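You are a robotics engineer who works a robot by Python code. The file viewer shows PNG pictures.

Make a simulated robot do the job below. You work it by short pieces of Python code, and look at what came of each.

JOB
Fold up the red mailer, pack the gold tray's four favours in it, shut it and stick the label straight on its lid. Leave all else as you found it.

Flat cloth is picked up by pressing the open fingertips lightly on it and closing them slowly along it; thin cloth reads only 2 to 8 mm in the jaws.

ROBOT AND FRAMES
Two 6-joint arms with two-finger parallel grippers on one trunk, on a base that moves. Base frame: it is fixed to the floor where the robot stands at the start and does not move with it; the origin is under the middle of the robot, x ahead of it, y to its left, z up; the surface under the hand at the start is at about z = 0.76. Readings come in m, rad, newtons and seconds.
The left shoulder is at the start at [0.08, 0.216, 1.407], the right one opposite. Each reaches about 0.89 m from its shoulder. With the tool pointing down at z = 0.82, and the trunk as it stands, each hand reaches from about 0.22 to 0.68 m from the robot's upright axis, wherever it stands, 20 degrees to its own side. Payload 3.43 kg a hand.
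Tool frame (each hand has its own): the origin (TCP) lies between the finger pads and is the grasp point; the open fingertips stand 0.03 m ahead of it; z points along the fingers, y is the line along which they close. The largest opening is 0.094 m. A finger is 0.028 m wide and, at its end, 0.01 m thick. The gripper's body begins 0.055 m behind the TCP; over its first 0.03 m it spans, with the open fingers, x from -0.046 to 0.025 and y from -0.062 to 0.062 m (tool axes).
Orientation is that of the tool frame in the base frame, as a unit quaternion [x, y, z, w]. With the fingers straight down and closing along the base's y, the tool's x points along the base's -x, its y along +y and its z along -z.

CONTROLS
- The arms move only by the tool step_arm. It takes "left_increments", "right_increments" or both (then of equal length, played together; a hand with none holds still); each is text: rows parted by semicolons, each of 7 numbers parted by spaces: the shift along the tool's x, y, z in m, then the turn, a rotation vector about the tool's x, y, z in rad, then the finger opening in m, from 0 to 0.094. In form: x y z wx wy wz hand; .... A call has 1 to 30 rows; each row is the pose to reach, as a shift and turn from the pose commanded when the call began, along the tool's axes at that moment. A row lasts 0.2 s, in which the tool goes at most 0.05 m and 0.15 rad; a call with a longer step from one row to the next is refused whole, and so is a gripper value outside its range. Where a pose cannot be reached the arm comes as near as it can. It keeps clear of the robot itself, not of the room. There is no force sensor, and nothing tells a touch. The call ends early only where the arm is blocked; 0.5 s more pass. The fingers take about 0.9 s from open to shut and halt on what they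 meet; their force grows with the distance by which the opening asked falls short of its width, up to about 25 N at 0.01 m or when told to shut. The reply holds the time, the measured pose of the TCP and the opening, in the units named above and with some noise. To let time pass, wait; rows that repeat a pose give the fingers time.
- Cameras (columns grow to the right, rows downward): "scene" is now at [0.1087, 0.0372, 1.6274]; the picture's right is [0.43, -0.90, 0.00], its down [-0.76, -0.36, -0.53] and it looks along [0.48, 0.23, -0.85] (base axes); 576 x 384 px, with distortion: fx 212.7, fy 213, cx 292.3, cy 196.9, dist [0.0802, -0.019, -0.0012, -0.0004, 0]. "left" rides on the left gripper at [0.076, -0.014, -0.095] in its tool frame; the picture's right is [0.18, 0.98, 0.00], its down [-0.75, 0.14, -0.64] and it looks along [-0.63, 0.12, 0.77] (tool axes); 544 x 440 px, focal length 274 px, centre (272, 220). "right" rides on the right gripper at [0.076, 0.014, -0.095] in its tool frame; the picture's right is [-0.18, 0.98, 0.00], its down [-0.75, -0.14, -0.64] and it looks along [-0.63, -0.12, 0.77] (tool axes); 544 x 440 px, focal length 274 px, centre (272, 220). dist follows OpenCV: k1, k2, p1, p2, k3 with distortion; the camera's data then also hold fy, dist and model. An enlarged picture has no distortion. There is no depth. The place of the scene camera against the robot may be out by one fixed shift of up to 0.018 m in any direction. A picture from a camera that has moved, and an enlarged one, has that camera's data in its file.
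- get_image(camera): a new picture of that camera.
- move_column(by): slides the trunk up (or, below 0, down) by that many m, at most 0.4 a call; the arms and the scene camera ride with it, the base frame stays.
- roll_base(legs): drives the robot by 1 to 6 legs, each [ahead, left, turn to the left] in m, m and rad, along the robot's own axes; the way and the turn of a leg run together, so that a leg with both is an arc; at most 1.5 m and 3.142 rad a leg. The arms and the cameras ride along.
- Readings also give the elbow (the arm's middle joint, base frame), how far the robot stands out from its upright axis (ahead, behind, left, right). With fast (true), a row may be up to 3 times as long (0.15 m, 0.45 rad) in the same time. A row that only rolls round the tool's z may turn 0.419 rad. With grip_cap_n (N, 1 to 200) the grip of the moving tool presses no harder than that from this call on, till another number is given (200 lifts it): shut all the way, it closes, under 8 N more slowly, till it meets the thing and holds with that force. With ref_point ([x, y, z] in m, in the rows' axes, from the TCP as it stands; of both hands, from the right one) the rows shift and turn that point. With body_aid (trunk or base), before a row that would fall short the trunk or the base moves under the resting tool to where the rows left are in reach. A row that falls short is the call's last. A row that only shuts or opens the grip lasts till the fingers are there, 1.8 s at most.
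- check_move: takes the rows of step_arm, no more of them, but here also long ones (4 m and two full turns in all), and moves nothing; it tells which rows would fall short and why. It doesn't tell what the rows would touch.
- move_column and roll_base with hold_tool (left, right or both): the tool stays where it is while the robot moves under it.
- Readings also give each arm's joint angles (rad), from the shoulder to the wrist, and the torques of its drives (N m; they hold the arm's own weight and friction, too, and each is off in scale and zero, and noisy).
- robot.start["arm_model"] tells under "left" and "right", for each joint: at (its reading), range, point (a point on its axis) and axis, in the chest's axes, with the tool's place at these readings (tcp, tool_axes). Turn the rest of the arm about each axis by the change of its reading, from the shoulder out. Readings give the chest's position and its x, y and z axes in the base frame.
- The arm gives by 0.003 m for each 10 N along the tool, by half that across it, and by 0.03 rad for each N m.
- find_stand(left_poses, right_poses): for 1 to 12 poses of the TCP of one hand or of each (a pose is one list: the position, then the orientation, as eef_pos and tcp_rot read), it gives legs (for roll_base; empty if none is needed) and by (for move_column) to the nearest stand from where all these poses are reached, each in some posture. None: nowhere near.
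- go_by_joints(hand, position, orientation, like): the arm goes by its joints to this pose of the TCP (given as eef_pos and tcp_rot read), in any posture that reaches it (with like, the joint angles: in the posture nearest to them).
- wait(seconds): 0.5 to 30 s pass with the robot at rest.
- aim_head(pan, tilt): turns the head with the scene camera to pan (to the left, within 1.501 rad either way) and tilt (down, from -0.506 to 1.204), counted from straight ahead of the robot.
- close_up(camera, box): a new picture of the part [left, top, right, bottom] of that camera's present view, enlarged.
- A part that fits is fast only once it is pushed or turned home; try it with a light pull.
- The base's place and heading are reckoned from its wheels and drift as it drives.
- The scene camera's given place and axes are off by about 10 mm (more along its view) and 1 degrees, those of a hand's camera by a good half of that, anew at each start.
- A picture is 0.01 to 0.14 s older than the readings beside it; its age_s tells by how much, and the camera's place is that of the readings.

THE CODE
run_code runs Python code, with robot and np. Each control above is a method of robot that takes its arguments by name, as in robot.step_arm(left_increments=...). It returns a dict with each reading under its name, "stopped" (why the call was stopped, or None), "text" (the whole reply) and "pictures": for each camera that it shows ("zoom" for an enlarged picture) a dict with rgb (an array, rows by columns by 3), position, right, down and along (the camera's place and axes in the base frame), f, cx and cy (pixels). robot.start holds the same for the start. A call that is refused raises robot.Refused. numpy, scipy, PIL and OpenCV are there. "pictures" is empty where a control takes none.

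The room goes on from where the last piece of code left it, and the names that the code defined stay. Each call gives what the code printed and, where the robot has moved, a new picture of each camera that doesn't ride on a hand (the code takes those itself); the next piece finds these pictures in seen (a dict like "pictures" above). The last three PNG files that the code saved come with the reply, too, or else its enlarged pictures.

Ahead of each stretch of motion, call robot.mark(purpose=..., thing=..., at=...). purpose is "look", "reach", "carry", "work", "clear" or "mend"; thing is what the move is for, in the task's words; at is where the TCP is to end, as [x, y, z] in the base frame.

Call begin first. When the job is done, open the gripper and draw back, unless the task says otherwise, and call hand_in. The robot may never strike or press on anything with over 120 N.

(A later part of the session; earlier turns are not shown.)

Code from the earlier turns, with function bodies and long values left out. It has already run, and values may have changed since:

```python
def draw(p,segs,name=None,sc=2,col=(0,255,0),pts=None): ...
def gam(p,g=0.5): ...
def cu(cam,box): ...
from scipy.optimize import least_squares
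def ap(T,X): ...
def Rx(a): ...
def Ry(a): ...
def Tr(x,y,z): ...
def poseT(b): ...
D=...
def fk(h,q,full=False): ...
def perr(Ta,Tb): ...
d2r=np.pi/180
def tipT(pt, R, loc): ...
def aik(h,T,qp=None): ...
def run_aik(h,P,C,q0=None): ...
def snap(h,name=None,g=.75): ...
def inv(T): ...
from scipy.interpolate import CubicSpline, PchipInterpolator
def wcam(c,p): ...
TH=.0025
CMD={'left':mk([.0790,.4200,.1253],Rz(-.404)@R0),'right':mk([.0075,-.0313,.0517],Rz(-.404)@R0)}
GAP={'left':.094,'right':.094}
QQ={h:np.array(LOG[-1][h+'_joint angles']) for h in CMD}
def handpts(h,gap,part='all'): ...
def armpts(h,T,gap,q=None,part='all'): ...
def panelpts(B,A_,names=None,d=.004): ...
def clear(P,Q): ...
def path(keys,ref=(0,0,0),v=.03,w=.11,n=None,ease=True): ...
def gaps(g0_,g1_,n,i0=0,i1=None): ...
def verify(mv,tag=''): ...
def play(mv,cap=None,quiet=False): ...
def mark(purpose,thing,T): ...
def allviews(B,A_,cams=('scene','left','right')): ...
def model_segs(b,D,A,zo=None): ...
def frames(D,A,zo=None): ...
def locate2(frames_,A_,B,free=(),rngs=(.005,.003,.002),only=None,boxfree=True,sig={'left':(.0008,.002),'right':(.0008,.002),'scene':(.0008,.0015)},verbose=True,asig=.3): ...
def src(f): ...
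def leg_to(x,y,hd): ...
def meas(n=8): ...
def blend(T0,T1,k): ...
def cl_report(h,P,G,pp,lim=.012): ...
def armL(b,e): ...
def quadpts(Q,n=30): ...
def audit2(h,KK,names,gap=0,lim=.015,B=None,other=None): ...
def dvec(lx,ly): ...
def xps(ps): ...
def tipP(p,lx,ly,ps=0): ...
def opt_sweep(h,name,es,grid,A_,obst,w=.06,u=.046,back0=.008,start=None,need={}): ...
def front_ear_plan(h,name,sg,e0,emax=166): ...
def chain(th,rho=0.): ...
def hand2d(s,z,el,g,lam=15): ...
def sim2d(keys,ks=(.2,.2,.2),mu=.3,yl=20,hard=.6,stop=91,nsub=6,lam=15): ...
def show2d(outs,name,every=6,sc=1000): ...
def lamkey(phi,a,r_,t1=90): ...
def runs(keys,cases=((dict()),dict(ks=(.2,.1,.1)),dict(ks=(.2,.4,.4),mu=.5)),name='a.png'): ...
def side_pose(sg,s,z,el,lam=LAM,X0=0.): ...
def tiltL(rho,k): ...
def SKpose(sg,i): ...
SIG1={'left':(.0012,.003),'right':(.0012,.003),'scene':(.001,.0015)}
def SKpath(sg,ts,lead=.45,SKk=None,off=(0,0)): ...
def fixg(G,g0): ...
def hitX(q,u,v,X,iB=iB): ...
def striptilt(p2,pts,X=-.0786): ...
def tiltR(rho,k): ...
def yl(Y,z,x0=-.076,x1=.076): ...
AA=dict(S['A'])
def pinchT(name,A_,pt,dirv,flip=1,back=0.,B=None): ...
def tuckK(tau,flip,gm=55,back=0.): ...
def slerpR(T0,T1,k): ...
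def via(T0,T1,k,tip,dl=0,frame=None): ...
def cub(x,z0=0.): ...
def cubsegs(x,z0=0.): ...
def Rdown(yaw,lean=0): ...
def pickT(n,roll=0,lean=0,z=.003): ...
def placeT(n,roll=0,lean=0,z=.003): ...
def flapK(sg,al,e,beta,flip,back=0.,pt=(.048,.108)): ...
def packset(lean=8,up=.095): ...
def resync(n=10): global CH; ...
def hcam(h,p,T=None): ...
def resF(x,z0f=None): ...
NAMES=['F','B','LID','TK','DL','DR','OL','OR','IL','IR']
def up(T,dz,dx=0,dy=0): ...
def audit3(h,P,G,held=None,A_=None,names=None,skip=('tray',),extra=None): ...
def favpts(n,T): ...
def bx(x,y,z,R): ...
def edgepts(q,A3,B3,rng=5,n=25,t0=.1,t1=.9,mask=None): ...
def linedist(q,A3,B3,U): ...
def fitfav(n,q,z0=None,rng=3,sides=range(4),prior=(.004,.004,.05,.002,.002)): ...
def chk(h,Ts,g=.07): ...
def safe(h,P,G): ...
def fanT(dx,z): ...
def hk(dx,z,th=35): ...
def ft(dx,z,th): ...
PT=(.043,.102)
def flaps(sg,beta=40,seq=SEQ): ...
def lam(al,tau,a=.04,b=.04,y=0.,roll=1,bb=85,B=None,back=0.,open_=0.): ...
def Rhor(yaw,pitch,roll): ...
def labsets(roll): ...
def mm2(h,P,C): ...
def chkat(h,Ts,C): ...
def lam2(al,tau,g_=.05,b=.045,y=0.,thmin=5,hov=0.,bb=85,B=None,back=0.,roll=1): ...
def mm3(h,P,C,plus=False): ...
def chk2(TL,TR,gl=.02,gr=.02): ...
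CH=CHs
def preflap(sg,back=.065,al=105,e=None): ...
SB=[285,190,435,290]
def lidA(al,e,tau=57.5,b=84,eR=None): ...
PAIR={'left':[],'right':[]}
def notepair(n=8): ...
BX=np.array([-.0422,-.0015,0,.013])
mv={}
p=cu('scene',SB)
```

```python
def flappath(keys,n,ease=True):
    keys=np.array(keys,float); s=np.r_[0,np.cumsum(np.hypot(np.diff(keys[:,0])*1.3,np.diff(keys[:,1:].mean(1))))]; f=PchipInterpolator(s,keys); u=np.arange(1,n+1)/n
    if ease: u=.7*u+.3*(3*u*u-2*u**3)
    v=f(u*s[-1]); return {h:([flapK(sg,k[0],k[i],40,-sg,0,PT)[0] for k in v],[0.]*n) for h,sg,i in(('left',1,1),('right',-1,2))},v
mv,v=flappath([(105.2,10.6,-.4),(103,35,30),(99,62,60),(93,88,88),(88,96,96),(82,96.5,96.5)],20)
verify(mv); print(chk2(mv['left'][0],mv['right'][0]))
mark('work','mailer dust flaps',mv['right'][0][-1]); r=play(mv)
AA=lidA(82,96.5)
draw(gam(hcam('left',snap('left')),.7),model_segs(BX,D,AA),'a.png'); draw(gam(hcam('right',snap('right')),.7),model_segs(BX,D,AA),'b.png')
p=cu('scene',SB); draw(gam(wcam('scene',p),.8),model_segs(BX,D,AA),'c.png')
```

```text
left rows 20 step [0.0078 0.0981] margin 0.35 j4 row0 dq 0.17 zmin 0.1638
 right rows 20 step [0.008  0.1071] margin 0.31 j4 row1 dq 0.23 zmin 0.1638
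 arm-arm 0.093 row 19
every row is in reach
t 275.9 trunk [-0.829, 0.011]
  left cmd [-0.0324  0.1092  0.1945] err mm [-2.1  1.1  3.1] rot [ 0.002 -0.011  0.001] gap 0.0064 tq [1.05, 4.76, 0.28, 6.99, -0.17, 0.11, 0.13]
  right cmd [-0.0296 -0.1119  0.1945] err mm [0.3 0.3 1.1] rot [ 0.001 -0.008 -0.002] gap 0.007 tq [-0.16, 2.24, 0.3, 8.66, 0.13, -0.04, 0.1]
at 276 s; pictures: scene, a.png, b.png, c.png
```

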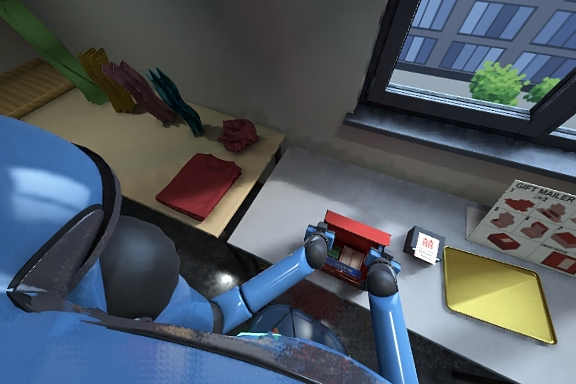

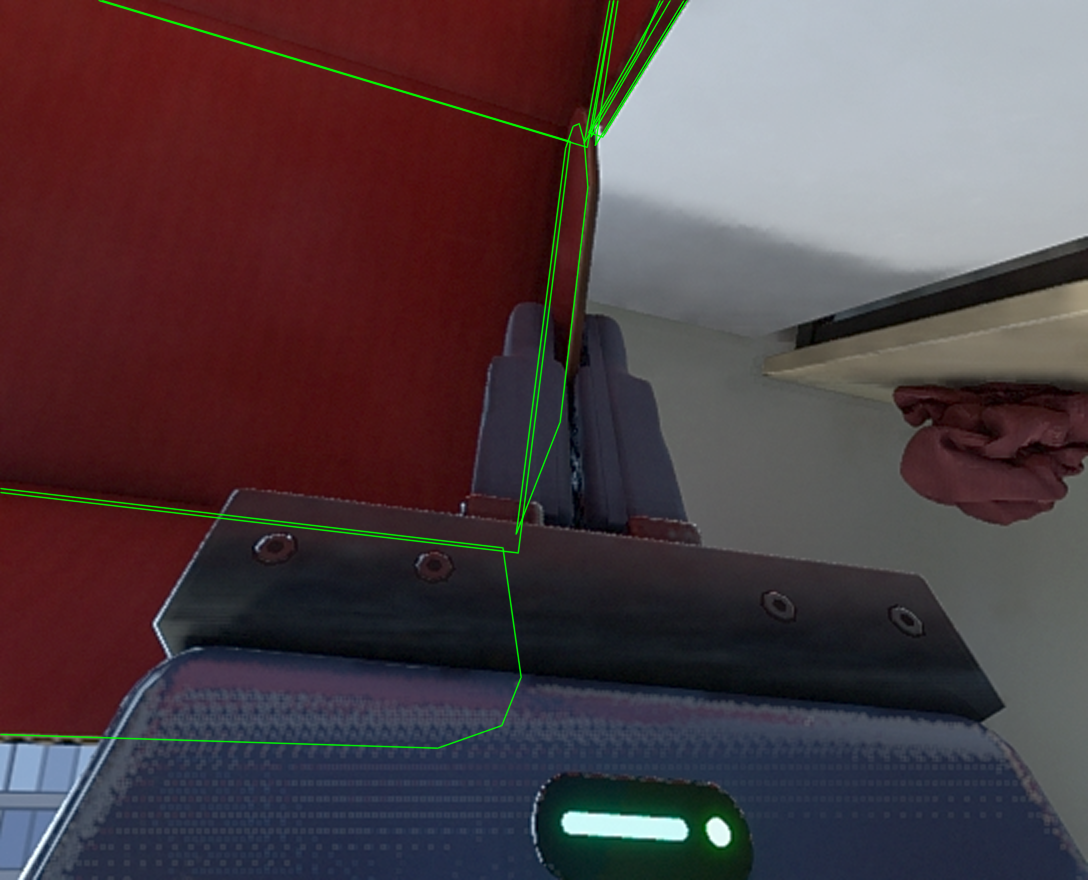

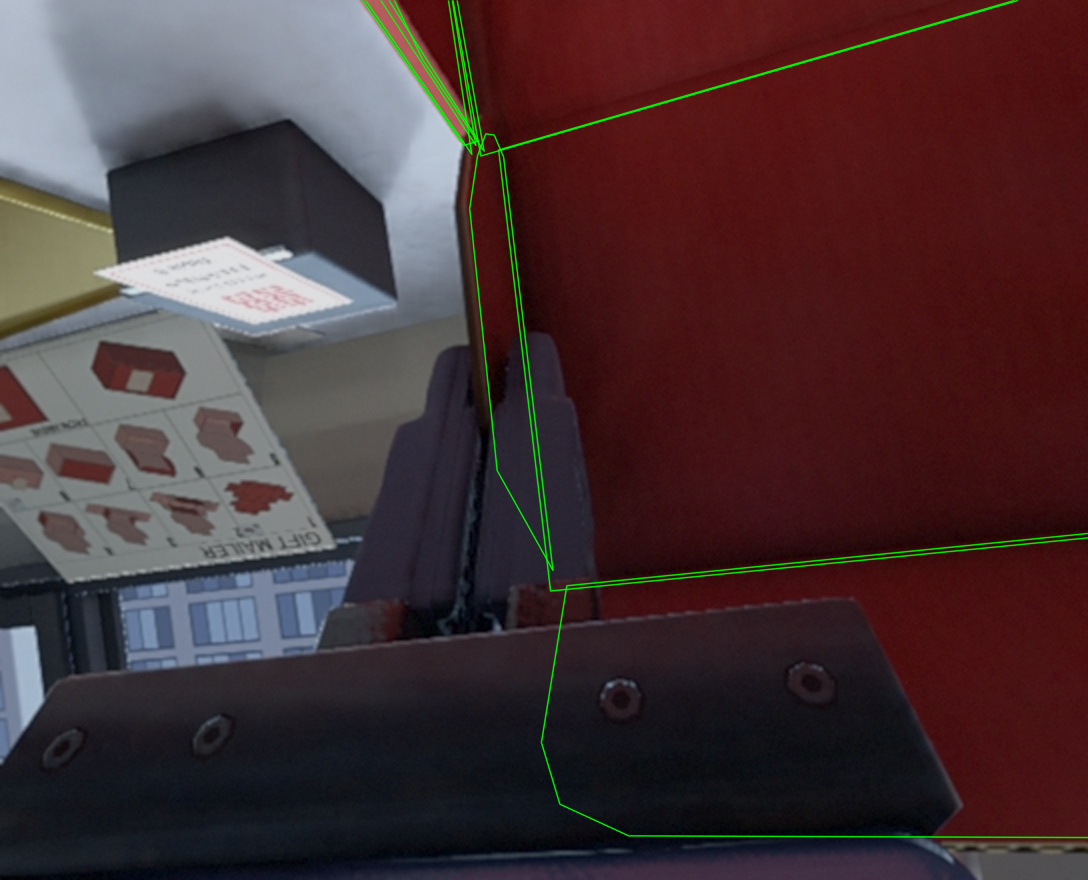

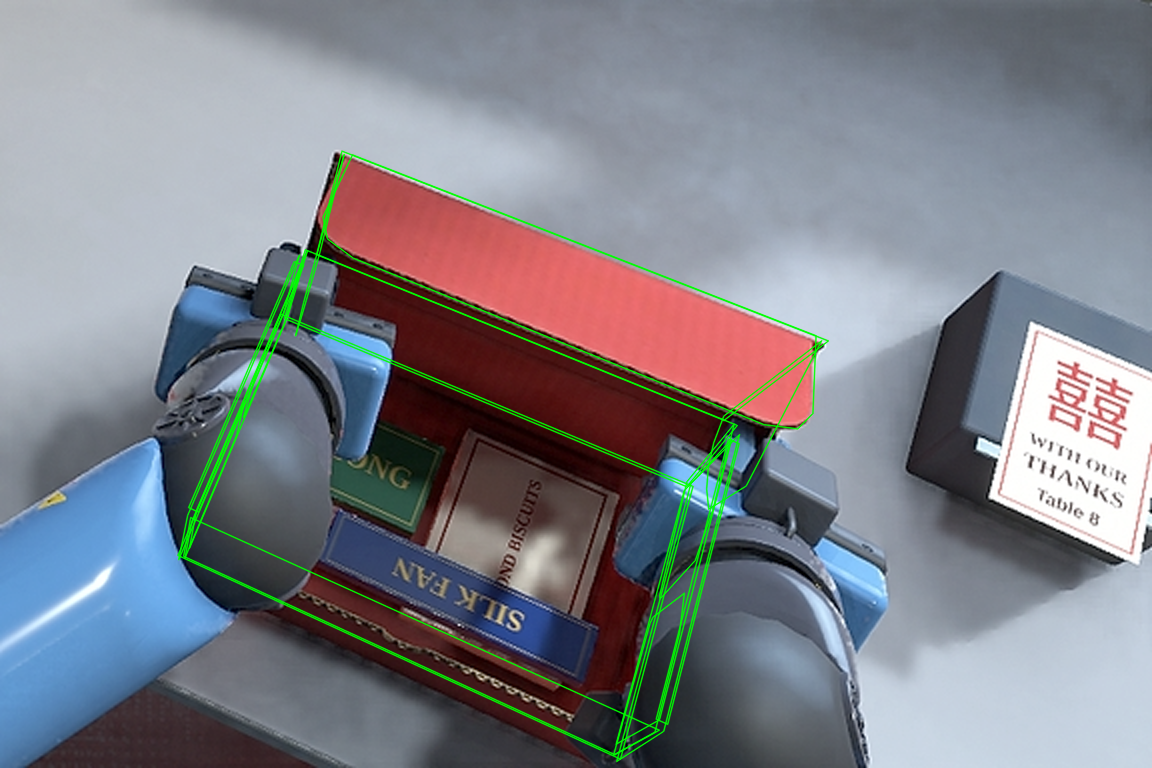

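```python
zl=cu('left',[250,0,370,97]); zr=cu('right',[180,10,300,107])
draw(gam(zl,.5),[],'a.png'); draw(gam(zr,.5),[],'b.png')
```

```text
at 276 s; pictures: a.png, b.png
```

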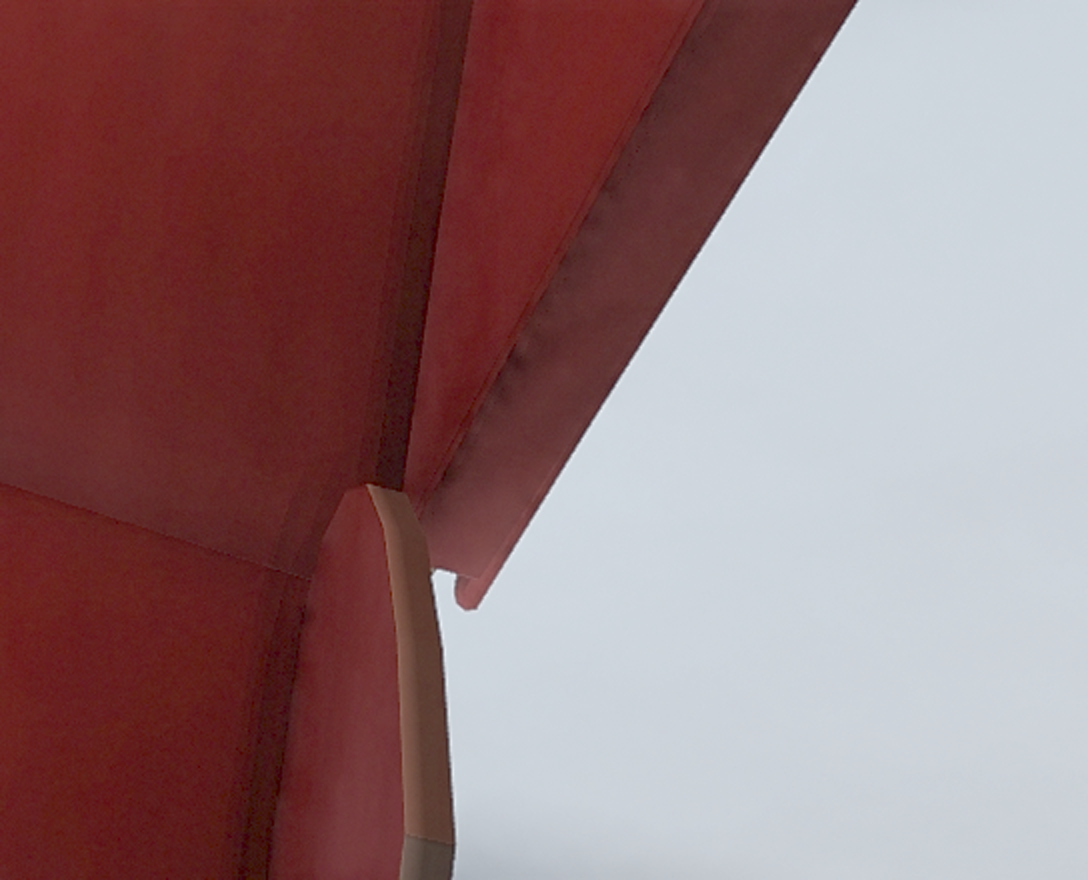

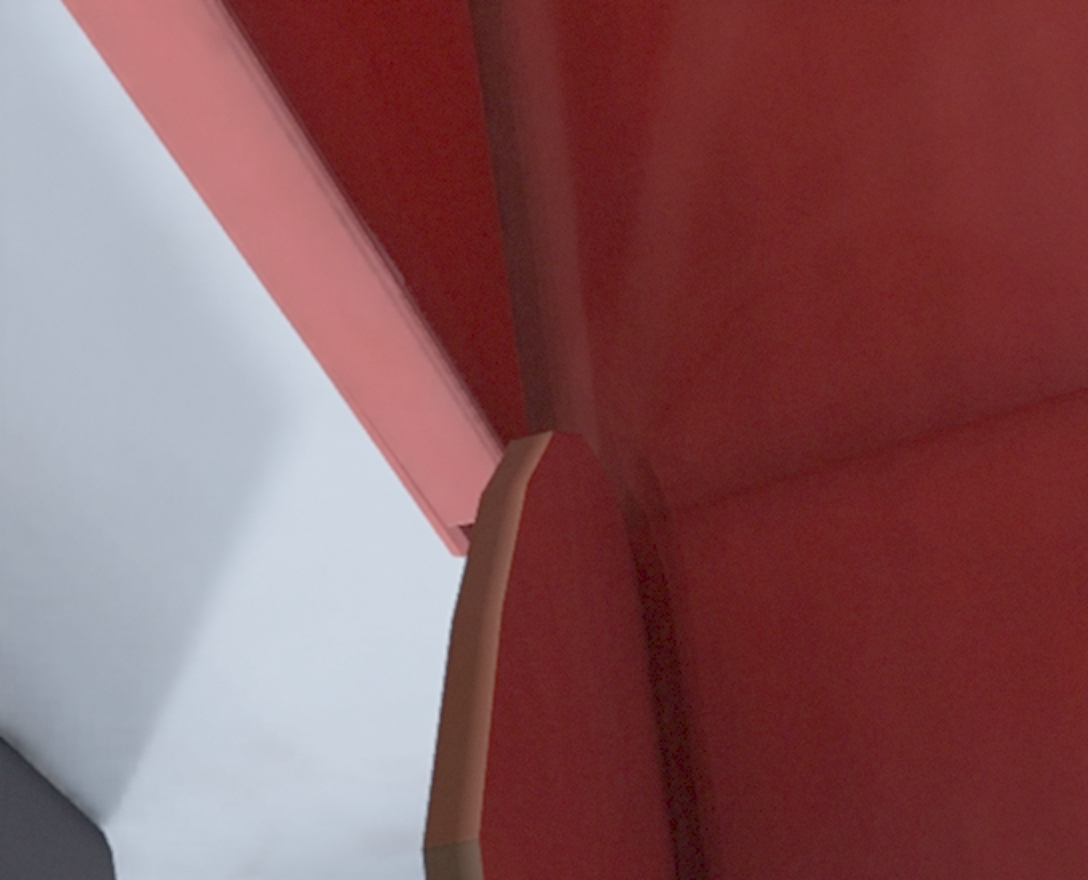

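```python
mv,v=flappath([(82,96.5,96.5),(72,96,96),(62,94,94),(51,91.5,91.5)],9)
verify(mv); print(chk2(mv['left'][0],mv['right'][0]))
mark('work','mailer lid',mv['right'][0][-1]); r=play(mv)
AA=lidA(51,91.5)
draw(gam(hcam('left',snap('left')),.7),model_segs(BX,D,AA),'a.png'); draw(gam(hcam('right',snap('right')),.7),model_segs(BX,D,AA),'b.png')
p=cu('scene',SB); draw(gam(wcam('scene',p),.8),model_segs(BX,D,AA),'c.png')
```

```text
left rows 9 step [0.0097 0.0706] margin 0.81 j2 row0 dq 0.18 zmin 0.0519
 right rows 9 step [0.0097 0.0706] margin 0.65 j5 row8 dq 0.28 zmin 0.0520
 arm-arm 0.093 row 0
every row is in reach
t 278.3 trunk [-0.829, 0.011]
  left cmd [-0.0809  0.114   0.1373] err mm [-2.3  0.7  1. ] rot [ 0.002 -0.01   0.002] gap 0.0065 tq [0.4, 2.22, 0.27, 6.16, -0.38, -0.07, -0.08]
  right cmd [-0.0779 -0.1179  0.1373] err mm [0.3 0.5 1.6] rot [ 0.003 -0.008  0.001] gap 0.0069 tq [0.14, 0.82, 0.13, 7.81, 0.02, -0.18, 0.02]
at 278 s; pictures: scene, a.png, b.png, c.png
```

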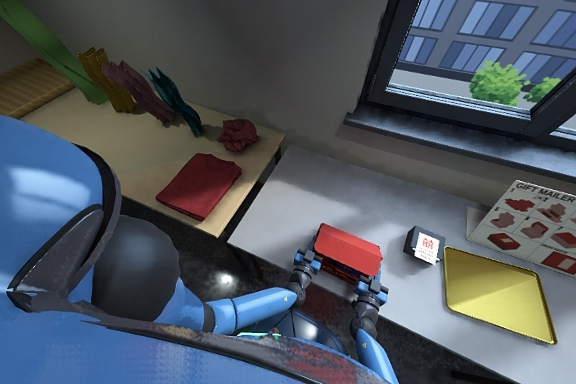

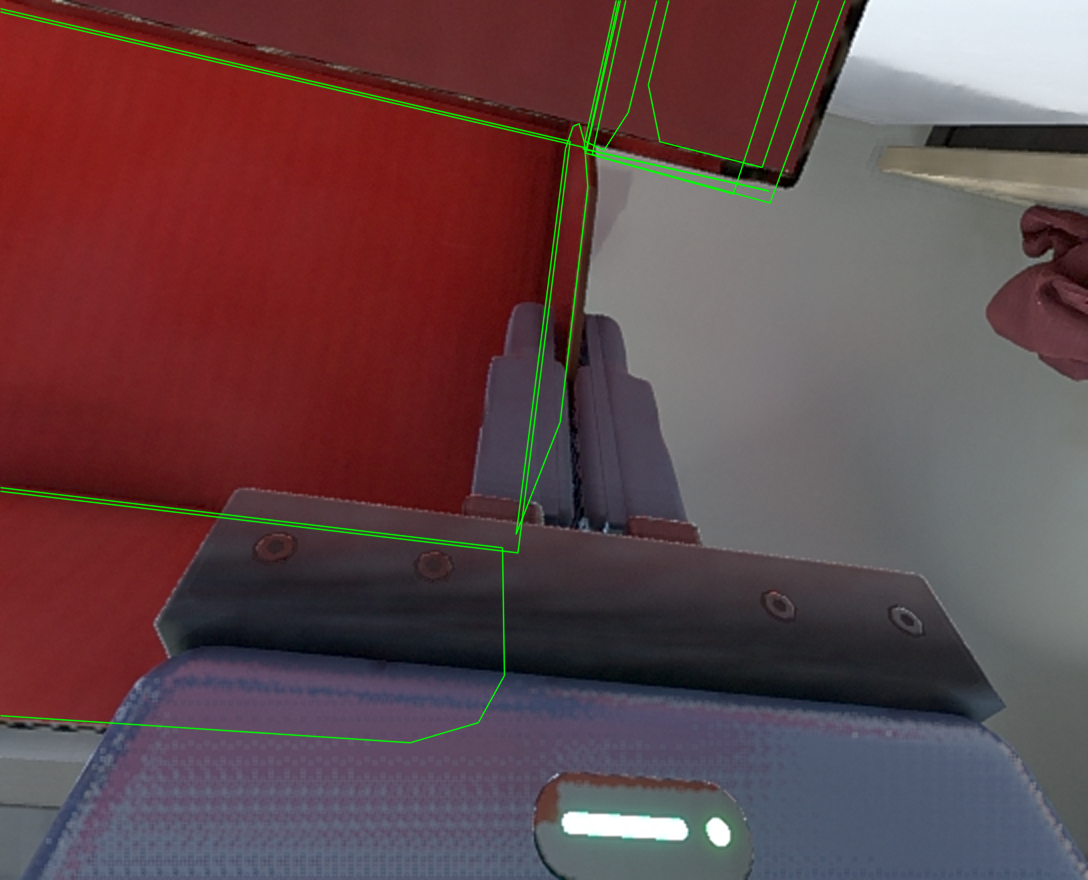

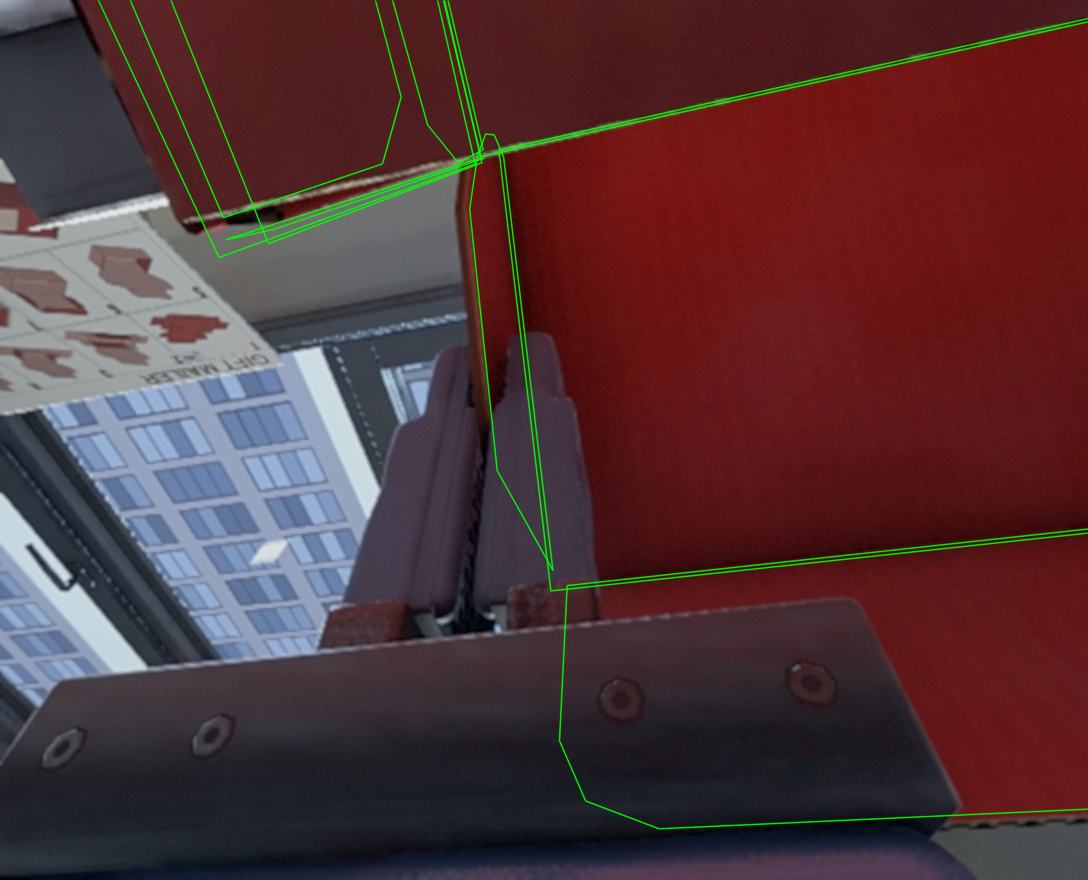

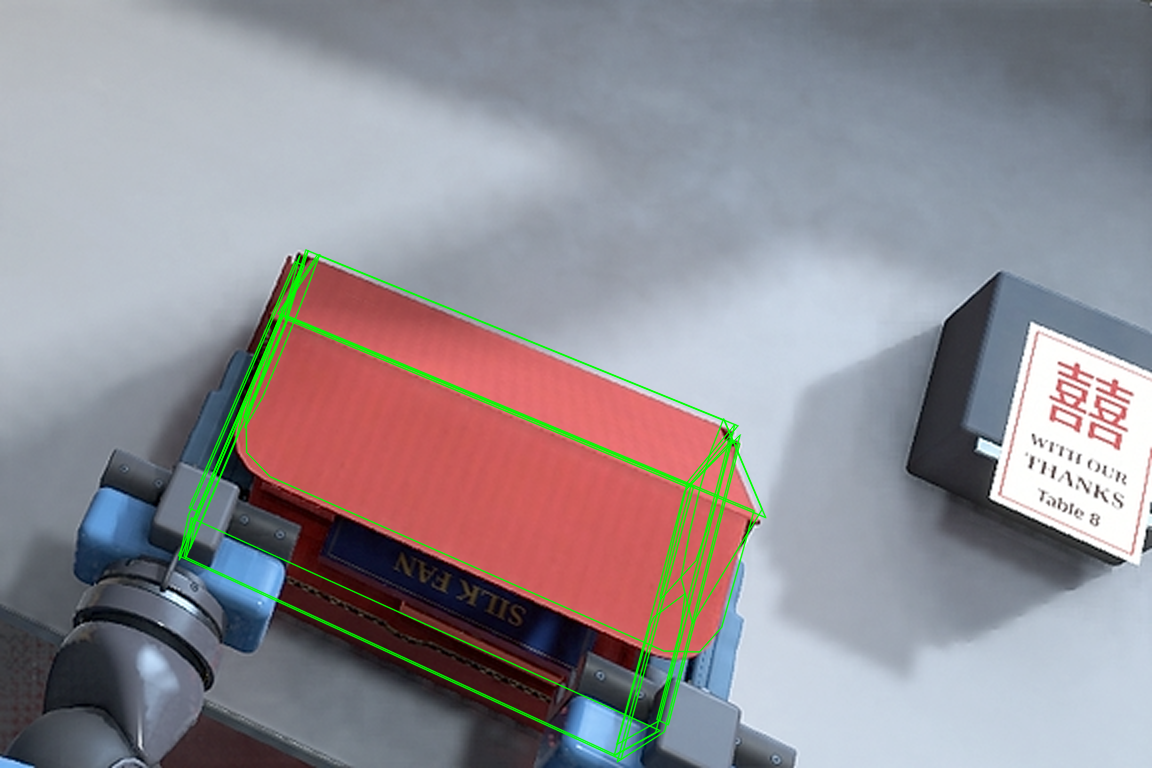

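```python
V=allviews(BX,AA,('scene',))
Ls=locate2(V,AA,np.array([-.047,0,0,.016]),free=('LID','TK','B'),rngs=(.005,.003,.002),sig=SIG1,only=('LID','TK','OL','OR','SL','SR','F','base'))
A1=Ls['A']; print('alpha',180-(A1['B']+A1['LID'])/d2r)
for B_,A_ in((Ls['B'],A1),(BX,AA)):
    F=frames(D,A_); T=poseT(B_); print(ap(T@F['LID'],[[0,0,0],[D['ld'],0,0]]).round(4).tolist(),ap(T@F['TK'],[D['tk'],0,0]).round(4))
p=cu('scene',SB); draw(gam(Ls['scene'](p),.8),model_segs(Ls['B'],D,A1),'c.png')
```

```text
n [353] med 0.18 B [-0.0479  0.0008  0.      0.0101] LID 39.0(1.8) TK 59.6(1.3) B 87.2(1.2) noise 0.0006
alpha 53.7751544179534
[[0.0364, 0.0017, 0.0789], [-0.0577, 0.0007, 0.2073]] [-0.1314 -0.      0.1991]
[[0.0467, -0.0003, 0.0785], [-0.0534, -0.0016, 0.2022]] [-0.1271 -0.0026  0.1932]
at 278 s; pictures: c.png
```

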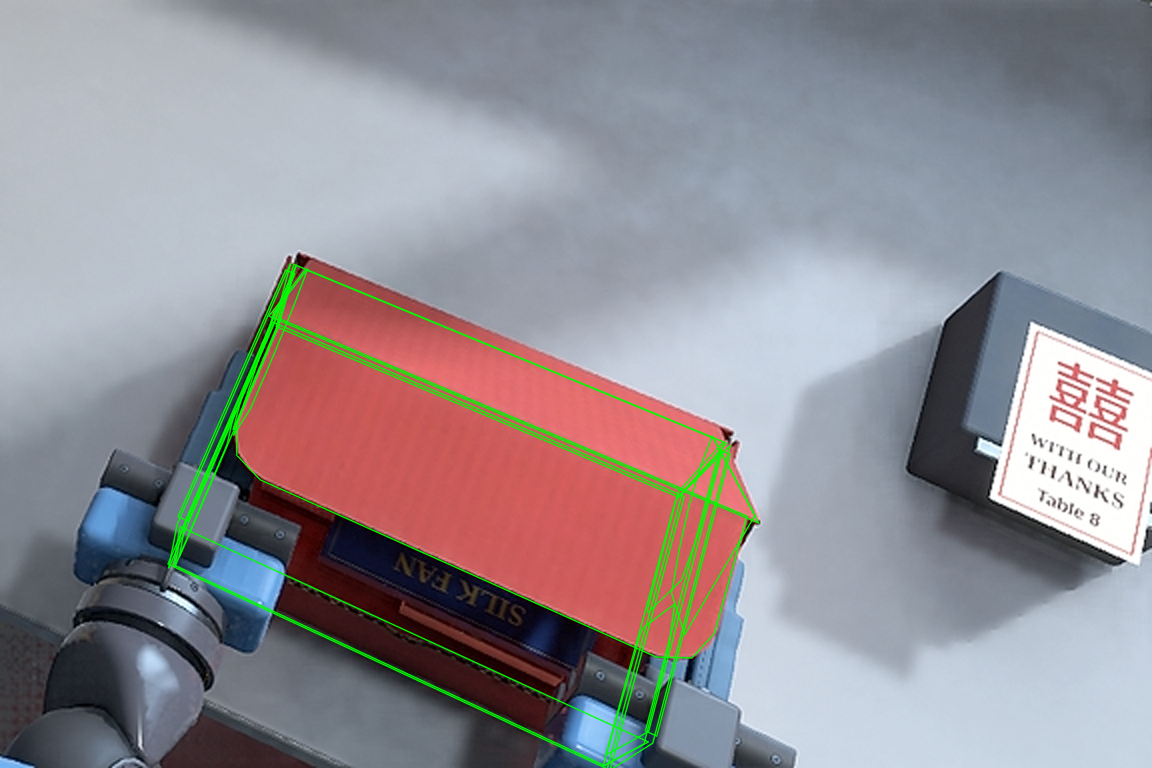

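```python
BX=np.array([-.046,-.0005,0,.012]); TBX=poseT(BX); AA=lidA(52,90,58.5)
T0=CMD['right'].copy(); T1,_,th,a_=lam2(52,58.5,bb=84,thmin=8,back=.008,y=-.005)
def tp(T): return ap(inv(TBX),ap(T,[0,0,.03]))
print(tp(T0),tp(T1),th,a_)
K=[T0,T0@Tr(0,0,-.045),via(T0,T1,.15,[-.068,-.15,.135],0) if False else bx(-.066,-.158,.14,blend(T0,T1,.15)[:3,:3]),bx(-.055,-.168,.20,blend(T0,T1,.45)[:3,:3]),bx(-.045,-.11,.232,blend(T0,T1,.75)[:3,:3]),bx(*(tp(T1)+[-.002,-.02,.012]),blend(T0,T1,.97)[:3,:3]),T1]
P=path(K,ref=(0,0,.03),v=.03,w=.125); n=len(P); G=gaps(.018,.05,n,n-9,n-4)
verify({'right':(P,G)}); audit3('right',P,G,names=NAMES); print(safe('right',P,G))
Q,M=run_aik('right',P,CH,QQ['right']); print(np.c_[Q[:,[0,1,3,4,5,6]],M.min(1)].round(2))
```

```text
[-0.0038 -0.1175  0.1315] [-0.0293 -0.005   0.2122] 8.000000000003524 0.0004217643823369588
 right rows 22 step [0.0221 0.128 ] margin -3.49 j3 row21 dq 1.17 zmin 0.0567
 arm-arm 0.070 row 21
{('body', 'TK'): (0.028, 0), ('fing', 'LID'): (0.012, 21), ('fing', 'TK'): (0.009, 21), ('fing', 'DR'): (0.008, 0)}
CHECK 0 right hand would fall short: row 6, 7, 8, 9, 10, 11, 12, 13, 14, 15, 16, 17, 18, 19, 20, 21, 22 (row 6: joint 4 at its end (1 is at the shoulder); short by 0.009 m and 0.105 rad; another posture of the arm reaches the last pose; with body_aid the robot looks for a place from which the rows are in reach)
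False
[[-0.58 -0.39  1.38 -2.06 -0.66  2.3   0.7 ]
 [-0.66 -0.43  1.42 -1.99 -0.72  2.27  0.72]
 [-0.67 -0.46  1.44 -1.98 -0.72  2.25  0.69]
 [-0.49 -0.52  1.51 -2.17 -0.51  2.3   0.63]
 [-0.16 -0.56  1.59 -2.96 -0.24  2.86 -0.1 ]
 [ 0.02 -0.58  1.65 -4.13 -0.22  3.87 -1.27]
 [ 0.13 -0.59  1.73 -4.8  -0.32  4.41 -1.94]
 [ 0.2  -0.59  1.83 -5.17 -0.45  4.68 -2.31]
 [ 0.24 -0.59  1.93 -5.41 -0.6   4.84 -2.55]
 [ 0.24 -0.57  2.01 -5.58 -0.74  4.93 -2.71]
 [ 0.23 -0.54  2.08 -5.69 -0.87  4.98 -2.83]
 [ 0.19 -0.51  2.13 -5.8  -0.99  5.03 -2.94]
 [ 0.11 -0.47  2.17 -5.9  -1.11  5.08 -3.04]
 [ 0.02 -0.42  2.2  -6.   -1.22  5.13 -3.13]
 [-0.07 -0.37  2.21 -6.08 -1.34  5.17 -3.21]
 [-0.15 -0.31  2.2  -6.14 -1.44  5.19 -3.28]
 [-0.23 -0.24  2.17 -6.2  -1.54  5.2  -3.33]
 [-0.32 -0.17  2.12 -6.25 -1.63  5.2  -3.38]
 [-0.4  -0.1   2.06 -6.29 -1.71  5.2  -3.43]
 [-0.46 -0.04  1.99 -6.32 -1.76  5.2  -3.46]
 [-0.51  0.01  1.93 -6.34 -1.79  5.21 -3.48]
 [-0.55  0.04  1.87 -6.36 -1.79  5.23 -3.49]]
at 278 s; pictures: scene
```

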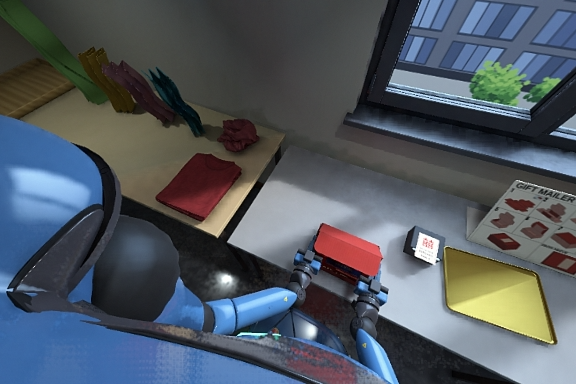

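```python
def wkey(h,tip,qw,q0):
    q=np.array(q0,float); q[4:]=qw
    def f(x): q[[0,1,3]]=x; return ap(CH@fk(h,q),[0,0,.03])-tip
    s=least_squares(f,q[[0,1,3]].copy()); f(s.x); return CH@fk(h,q),q.copy()
def jpath(h,Ta,Tb,tips,ks,qa=None,qb=None):
    """keys between Ta and Tb: box-frame tips, wrist joints blended by ks"""
    qa=aik(h,inv(CH)@Ta,QQ[h] if qa is None else qa)[0]; qb=aik(h,inv(CH)@Tb,qb)[0]; out=[]
    for t,k in zip(tips,ks):
        k=np.broadcast_to(k,3); out.append(wkey(h,ap(TBX,t),qa[4:]+(qb[4:]-qa[4:])*k,qa+(qb-qa)*k.mean())[0])
    return out
Ta=T0@Tr(0,0,-.045)
tips=[[-.064,-.142,.135],[-.062,-.158,.165],[-.055,-.16,.205],[-.046,-.115,.233],[-.036,-.05,.232]]
K=[T0,Ta]+jpath('right',Ta,T1,tips,[[.15,.1,.13],[.35,.25,.3],[.56,.45,.5],[.76,.68,.72],[.93,.9,.91]])+[T1]
P=path(K,ref=(0,0,.03),v=.03,w=.125); n=len(P); G=gaps(.018,.05,n,n-9,n-4)
verify({'right':(P,G)}); audit3('right',P,G,names=NAMES); print(safe('right',P,G))
Q,M=run_aik('right',P,CH,QQ['right']); print(np.c_[Q[:,[0,1,3,4,5,6]],M.min(1),[tp(T) for T in P]].round(2))
```

```text
right rows 25 step [0.0228 0.1277] margin 0.22 j4 row24 dq 0.25 zmin 0.0570
 arm-arm 0.070 row 24
{('body', 'TK'): (0.028, 0), ('fing', 'LID'): (0.012, 24), ('fing', 'TK'): (0.009, 24), ('fing', 'DR'): (0.008, 0)}
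True
[[-0.59 -0.39  1.38 -2.05 -0.66  2.3   0.7  -0.03 -0.12  0.14]
 [-0.66 -0.43  1.42 -1.98 -0.72  2.26  0.72 -0.04 -0.12  0.14]
 [-0.71 -0.45  1.43 -1.93 -0.76  2.21  0.7  -0.05 -0.12  0.14]
 [-0.73 -0.47  1.46 -1.82 -0.8   2.05  0.69 -0.06 -0.13  0.14]
 [-0.75 -0.47  1.5  -1.7  -0.84  1.85  0.68 -0.06 -0.14  0.14]
 [-0.76 -0.48  1.55 -1.56 -0.89  1.65  0.67 -0.06 -0.15  0.14]
 [-0.77 -0.49  1.65 -1.41 -0.96  1.42  0.67 -0.06 -0.16  0.15]
 [-0.76 -0.49  1.75 -1.26 -1.02  1.2   0.66 -0.06 -0.16  0.17]
 [-0.74 -0.48  1.85 -1.11 -1.09  0.95  0.67 -0.06 -0.16  0.18]
 [-0.7  -0.46  1.94 -0.97 -1.17  0.71  0.63 -0.06 -0.16  0.2 ]
 [-0.66 -0.44  2.   -0.87 -1.23  0.52  0.56 -0.05 -0.16  0.21]
 [-0.63 -0.41  2.06 -0.77 -1.28  0.34  0.51 -0.05 -0.15  0.22]
 [-0.62 -0.38  2.1  -0.67 -1.34  0.15  0.47 -0.05 -0.14  0.23]
 [-0.6  -0.34  2.13 -0.59 -1.41 -0.01  0.44 -0.05 -0.13  0.23]
 [-0.59 -0.31  2.13 -0.52 -1.46 -0.15  0.43 -0.05 -0.11  0.23]
 [-0.58 -0.27  2.13 -0.45 -1.5  -0.28  0.43 -0.04 -0.1   0.23]
 [-0.56 -0.24  2.13 -0.39 -1.54 -0.4   0.44 -0.04 -0.09  0.23]
 [-0.55 -0.21  2.11 -0.33 -1.58 -0.51  0.43 -0.04 -0.08  0.23]
 [-0.54 -0.17  2.1  -0.27 -1.62 -0.62  0.39 -0.04 -0.07  0.23]
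 [-0.54 -0.13  2.08 -0.23 -1.66 -0.72  0.35 -0.04 -0.06  0.23]
 [-0.53 -0.09  2.05 -0.19 -1.7  -0.8   0.3  -0.04 -0.04  0.23]
 [-0.54 -0.06  2.01 -0.15 -1.73 -0.87  0.27 -0.03 -0.03  0.23]
 [-0.54 -0.02  1.96 -0.12 -1.76 -0.94  0.25 -0.03 -0.02  0.22]
 [-0.54  0.01  1.91 -0.09 -1.77 -1.    0.23 -0.03 -0.01  0.22]
 [-0.55  0.04  1.87 -0.07 -1.79 -1.06  0.22 -0.03 -0.    0.21]]
at 278 s; pictures: scene
```

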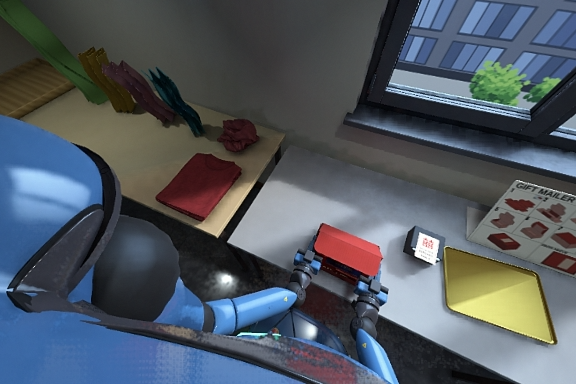

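```python
LK=dict(g_=.052,b=.042,bb=84,y=-.005)
T1=lam2(52,58.5,thmin=8,back=.008,**LK)[0]
K=[T0,Ta]+jpath('right',Ta,T1,tips,[[.15,.1,.13],[.35,.25,.3],[.56,.45,.5],[.76,.68,.72],[.93,.9,.91]])+[T1]
P=path(K,ref=(0,0,.03),v=.034,w=.135); n=len(P); G=gaps(.018,.052,n,n-9,n-4)
verify({'right':(P,G)})
if safe('right',P,G):
    mark('reach','mailer tuck flap',T1); r=play({'right':([T0]+P,[.018]+G)})
    notepair()
    draw(gam(hcam('right',snap('right')),.7),model_segs(BX,D,AA),'a.png')
    p=cu('scene',SB); draw(gam(wcam('scene',p),.8),model_segs(BX,D,AA),'b.png')
```

```text
right rows 23 step [0.0258 0.1375] margin 0.22 j4 row22 dq 0.26 zmin 0.0576
 arm-arm 0.071 row 22
t 284.2 trunk [-0.829, 0.011]
  left cmd [-0.0809  0.114   0.1373] err mm [-2.3  0.7  1.2] rot [ 0.003 -0.008  0.002] gap 0.0065 tq [0.1, 2.59, -0.07, 5.42, -0.24, 0.02, 0.03]
  right cmd [-0.0754 -0.0059  0.2424] err mm [0.9 0.4 0.2] rot [-0.001 -0.002  0.003] gap 0.0516 tq [-0.31, 8.49, 0.22, 10.75, -0.09, 0.11, 0.05]
left offs [ 0.      0.002   0.0003  0.0004 -0.0067  0.001 ]
right offs [ 0.0012  0.0013  0.0014 -0.0029 -0.0006  0.0038]
at 284 s; pictures: scene, a.png, b.png
```

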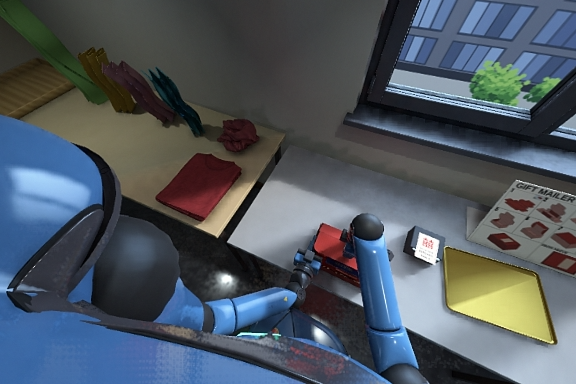

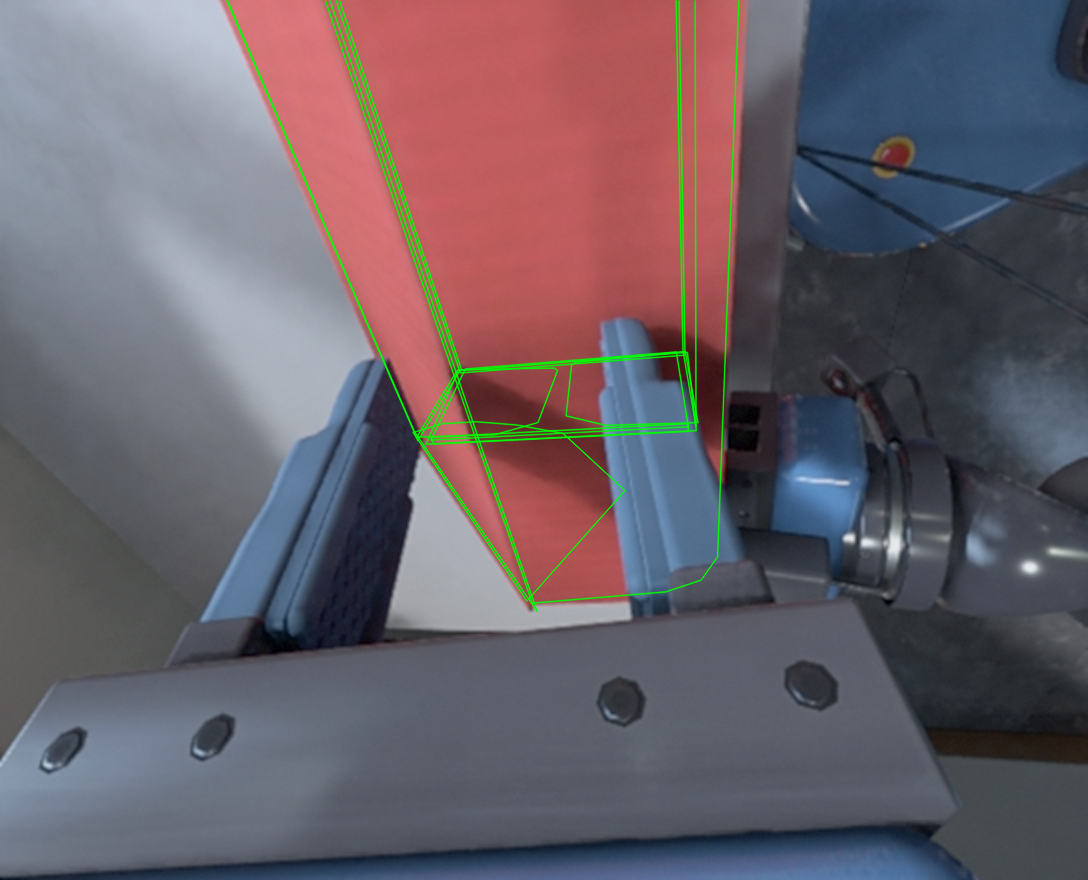

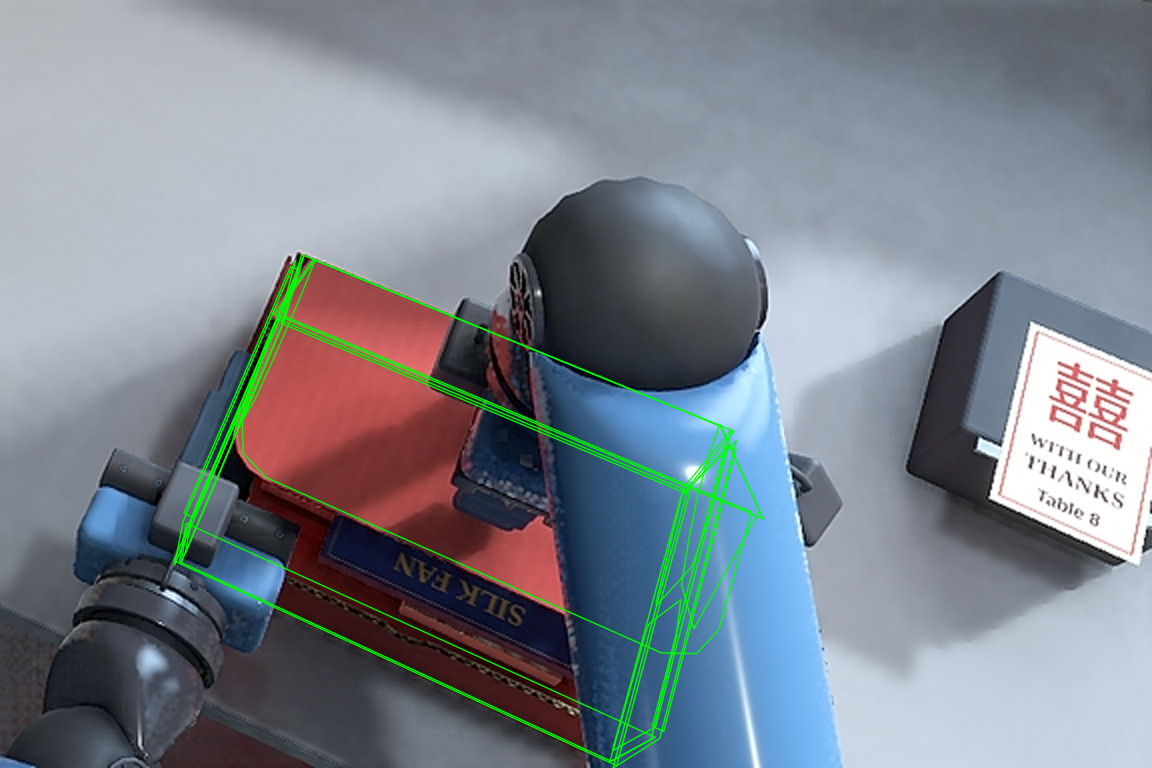

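```python
def bstop(fore,side,ytip,ztip,al=42,gapc=.002):
    R=Ry(-fore*d2r)@Rx(-side*d2r)@Rdown(-90*d2r,0); s=np.sign(-R[0,1]); loc=[0,s*.057,.03]
    pp=panelpts(BX,lidA(al,89,70),['B','LID'],d=.002); W=np.vstack(list(pp.values())); Hf=handpts('left',.094)
    for x in np.arange(.125,.08,-.0005):
        T=TBX@tipT([x,ytip,ztip],R,loc)
        if clear(ap(T,Hf),W)<TH/2+gapc+.001: break
    return T,x
LS=[(52,65),(46,68),(41,73),(38,86),(34,100),(29,107),(21,107)]
RK=[lam2(*s,thmin=8,hov=.0015,**LK) for s in LS]
print([(round(o[2],1),round(o[3],3)) for o in RK])
RA=[armpts('right',o[0],.052,aik('right',inv(CH)@o[0])[0]) for o in RK]
for fore,side in[(15,25),(20,25),(20,35),(25,30)]:
    T,x=bstop(fore,side,-.018,.05); q,m=aik('left',inv(CH)@T); S=armpts('left',T,.094,q); pp=panelpts(BX,lidA(42,89,70),['LID'])
    print(fore,side,round(x,4),T[:3,2].round(2),q.round(2),m.min().round(2),'lid body %.3f'%clear(armpts('left',T,.094,q,'b'),pp['LID']),'arms',[round(clear(S,a),3) for a in RA])
audit2('left',[(CMD['left'],lidA(52,90,t)) for t in(58,65,70)],['TK'],.02,lim=.03)
```

```text
[(np.float64(8.0), np.float64(0.007)), (np.float64(8.0), np.float64(0.014)), (np.float64(13.9), np.float64(0.016)), (np.float64(20.9), np.float64(0.023)), (np.float64(24.4), np.float64(0.033)), (np.float64(27.3), np.float64(0.04)), (np.float64(35.3), np.float64(0.04))]
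15 25 0.108 [ 0.24 -0.42 -0.88] [-0.31  0.72  0.    0.22  0.58 -0.64 -1.72] -0.02 lid body 0.035 arms [0.032, 0.036, 0.052, 0.066, 0.076, 0.081, 0.09]
20 25 0.111 [ 0.32 -0.42 -0.85] [-0.32  0.55  0.    0.55  0.49 -0.69 -1.63] 0.51 lid body 0.032 arms [0.026, 0.028, 0.039, 0.051, 0.061, 0.069, 0.085]
20 35 0.111 [ 0.29 -0.57 -0.77] [-0.24  0.68  0.    0.22  0.95 -0.64 -2.14] -0.02 lid body 0.027 arms [0.053, 0.058, 0.069, 0.081, 0.083, 0.081, 0.088]
25 30 0.1145 [ 0.37 -0.5  -0.78] [-0.29  0.49  0.    0.61  0.65 -0.65 -1.82] 0.58 lid body 0.028 arms [0.033, 0.039, 0.046, 0.055, 0.061, 0.07, 0.082]
0 m0.82 [-0.004  0.115  0.132] body {'TK': 0.015} fing {} z0.052 
1 m0.82 [-0.004  0.115  0.132] body {'TK': 0.016} fing {'TK': 0.024} z0.052 
2 m0.82 [-0.004  0.115  0.132] body {'TK': 0.01} fing {'TK': 0.018} z0.052
at 284 s; pictures: none, as the robot has not moved
```

```python
TB,xb_=bstop(23,30,-.018,.05); print(xb_,tp(TB))
T0=CMD['left'].copy(); Ta=T0@Tr(0,0,-.045)
tips=[[-.06,.148,.137],[-.035,.185,.15],[.03,.195,.155],[.11,.165,.14],[.165,.085,.11],list(tp(TB)+[.008,.022,.014])]
ks=[[.12,-.2,.1],[.3,-.6,.27],[.5,-1,.48],[.7,-.5,.7],[.88,.5,.88],[.97,.9,.97]]
qa=aik('left',inv(CH)@Ta,QQ['left'])[0]; qb=aik('left',inv(CH)@TB)[0]; print(qa.round(2),qb.round(2))
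Kk=[]
for t,k,j5 in zip(tips,[.12,.3,.5,.7,.88,.97],[-.85,-1.0,-1.1,-1.0,-.8,-.68]):
    qw=qa[4:]+(qb[4:]-qa[4:])*k; qw[1]=j5; Kk.append(wkey('left',ap(TBX,t),qw,qa+(qb-qa)*k)[0])
PLf=path([T0,Ta]+Kk+[TB],ref=(0,0,.03),v=.034,w=.135); n=len(PLf); GL=gaps(.018,.094,n,n-12,n-6)
f=PchipInterpolator([0,.5,1],[[52,65],[46,68.5],[41,73]]); u=np.clip((np.arange(1,n+1)-5)/(n-13),0,1); u=3*u*u-2*u**3; st=f(u)
PR=[lam2(*s,thmin=8,hov=.0015,**LK)[0] for s in st]
verify({'left':(PLf,GL),'right':(PR,[.052]*n)}); print(chk2(PLf,PR,.05,.052))
audit2('left',[(T,lidA(s[0],89,s[1])) for T,s in zip(PLf,st)],NAMES,GL,lim=.02)
```

```text
0.11299999999999999 [ 0.1655 -0.018   0.0723]
[-0.95 -0.36  0.    1.38 -1.72 -0.97  2.13] [-0.29  0.52  0.    0.56  0.66 -0.66 -1.82]
 left rows 24 step [0.0283 0.1458] margin 0.53 j2 row23 dq 0.31 zmin 0.0436
 right rows 24 step [0.0128 0.0297] margin 0.26 j4 row0 dq 0.04 zmin 0.1601
 arm-arm 0.049 row 10
every row is in reach
0 m0.83 [-0.029  0.115  0.137] body {} fing {'DL': 0.005} z0.057 
1 m0.80 [-0.047  0.115  0.14 ] body {} fing {'DL': 0.006} z0.060 
2 m0.77 [-0.054  0.121  0.139] body {} fing {'DL': 0.012} z0.065 
3 m0.71 [-0.059  0.136  0.138] body {} fing {'DL': 0.013} z0.076 
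4 m0.69 [-0.06   0.151  0.137] body {} fing {'DL': 0.017} z0.089 
5 m0.69 [-0.055  0.164  0.14 ] body {} fing {} z0.102 
6 m0.72 [-0.047  0.176  0.146] body {'TK': 0.022} fing {} z0.119 
7 m0.75 [-0.035  0.185  0.15 ] body {'TK': 0.015} fing {} z0.132 
8 m0.78 [-0.018  0.19   0.152] body {'TK': 0.015} fing {} z0.135 
9 m0.77 [0.007 0.194 0.154] body {'LID': 0.019, 'TK': 0.018, 'DL': 0.025} fing {} z0.139 
10 m0.80 [0.032 0.195 0.155] body {'LID': 0.016, 'TK': 0.02, 'DL': 0.019} fing {} z0.140 
11 m0.83 [0.054 0.192 0.153] body {'LID': 0.024} fing {} z0.139 
12 m0.88 [0.075 0.184 0.149] body {} fing {} z0.133 
13 m0.94 [0.095 0.174 0.144] body {} fing {} z0.127 
14 m1.01 [0.112 0.163 0.139] body {} fing {} z0.120 
15 m1.05 [0.129 0.149 0.133] body {} fing {} z0.111 
16 m1.10 [0.144 0.131 0.126] body {} fing {} z0.101 
17 m1.16 [0.156 0.111 0.119] body {} fing {'B': 0.019, 'LID': 0.019} z0.090 
18 m1.15 [0.164 0.09  0.112] body {} fing {'B': 0.017, 'LID': 0.017} z0.082 
19 m1.05 [0.168 0.068 0.105] body {} fing {'B': 0.016, 'LID': 0.016} z0.075 
20 m0.95 [0.171 0.042 0.099] body {} fing {'B': 0.016, 'LID': 0.016} z0.068 
21 m0.83 [0.173 0.018 0.092] body {} fing {'B': 0.015, 'LID': 0.015} z0.060 
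22 m0.70 [ 0.173 -0.002  0.083] body {} fing {'B': 0.012, 'LID': 0.012} z0.052 
23 m0.53 [ 0.165 -0.018  0.072] body {} fing {'B': 0.004, 'LID': 0.004} z0.044
at 284 s; pictures: scene
```

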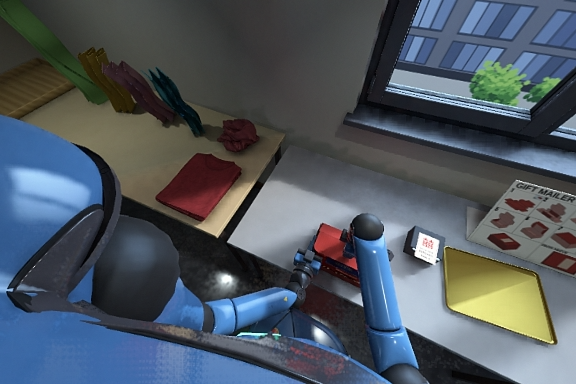

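```python
T1=lam2(52,65.5,thmin=8,hov=.0015,**LK)[0]
P=path([CMD['right'],T1],ref=(0,0,.03),v=.006)
mark('work','mailer tuck flap',T1)
r=play({'right':(P+[T1],[.052]*(len(P)+1)),'left':([T0]*(len(P)+1),[0.]*len(P)+[.018])})
AA=lidA(52,89,65.5)
draw(gam(hcam('right',snap('right')),.7),model_segs(BX,D,AA),'a.png'); draw(gam(hcam('left',snap('left')),.7),model_segs(BX,D,AA),'b.png')
```

```text
t 285.6 trunk [-0.829, 0.011]
  left cmd [-0.0809  0.114   0.1373] err mm [ 0.4 -0.2  0.1] rot [-0.002 -0.002  0.002] gap 0.0175 tq [0.2, 2.54, 0.16, 6.87, -0.67, -0.51, -0.07]
  right cmd [-0.0736 -0.0058  0.2294] err mm [0.2 1.1 0.5] rot [-0.001  0.001  0.003] gap 0.0517 tq [-0.08, 9.26, 0.08, 9.52, -0.34, 0.11, 0.0]
at 286 s; pictures: scene, a.png, b.png
```

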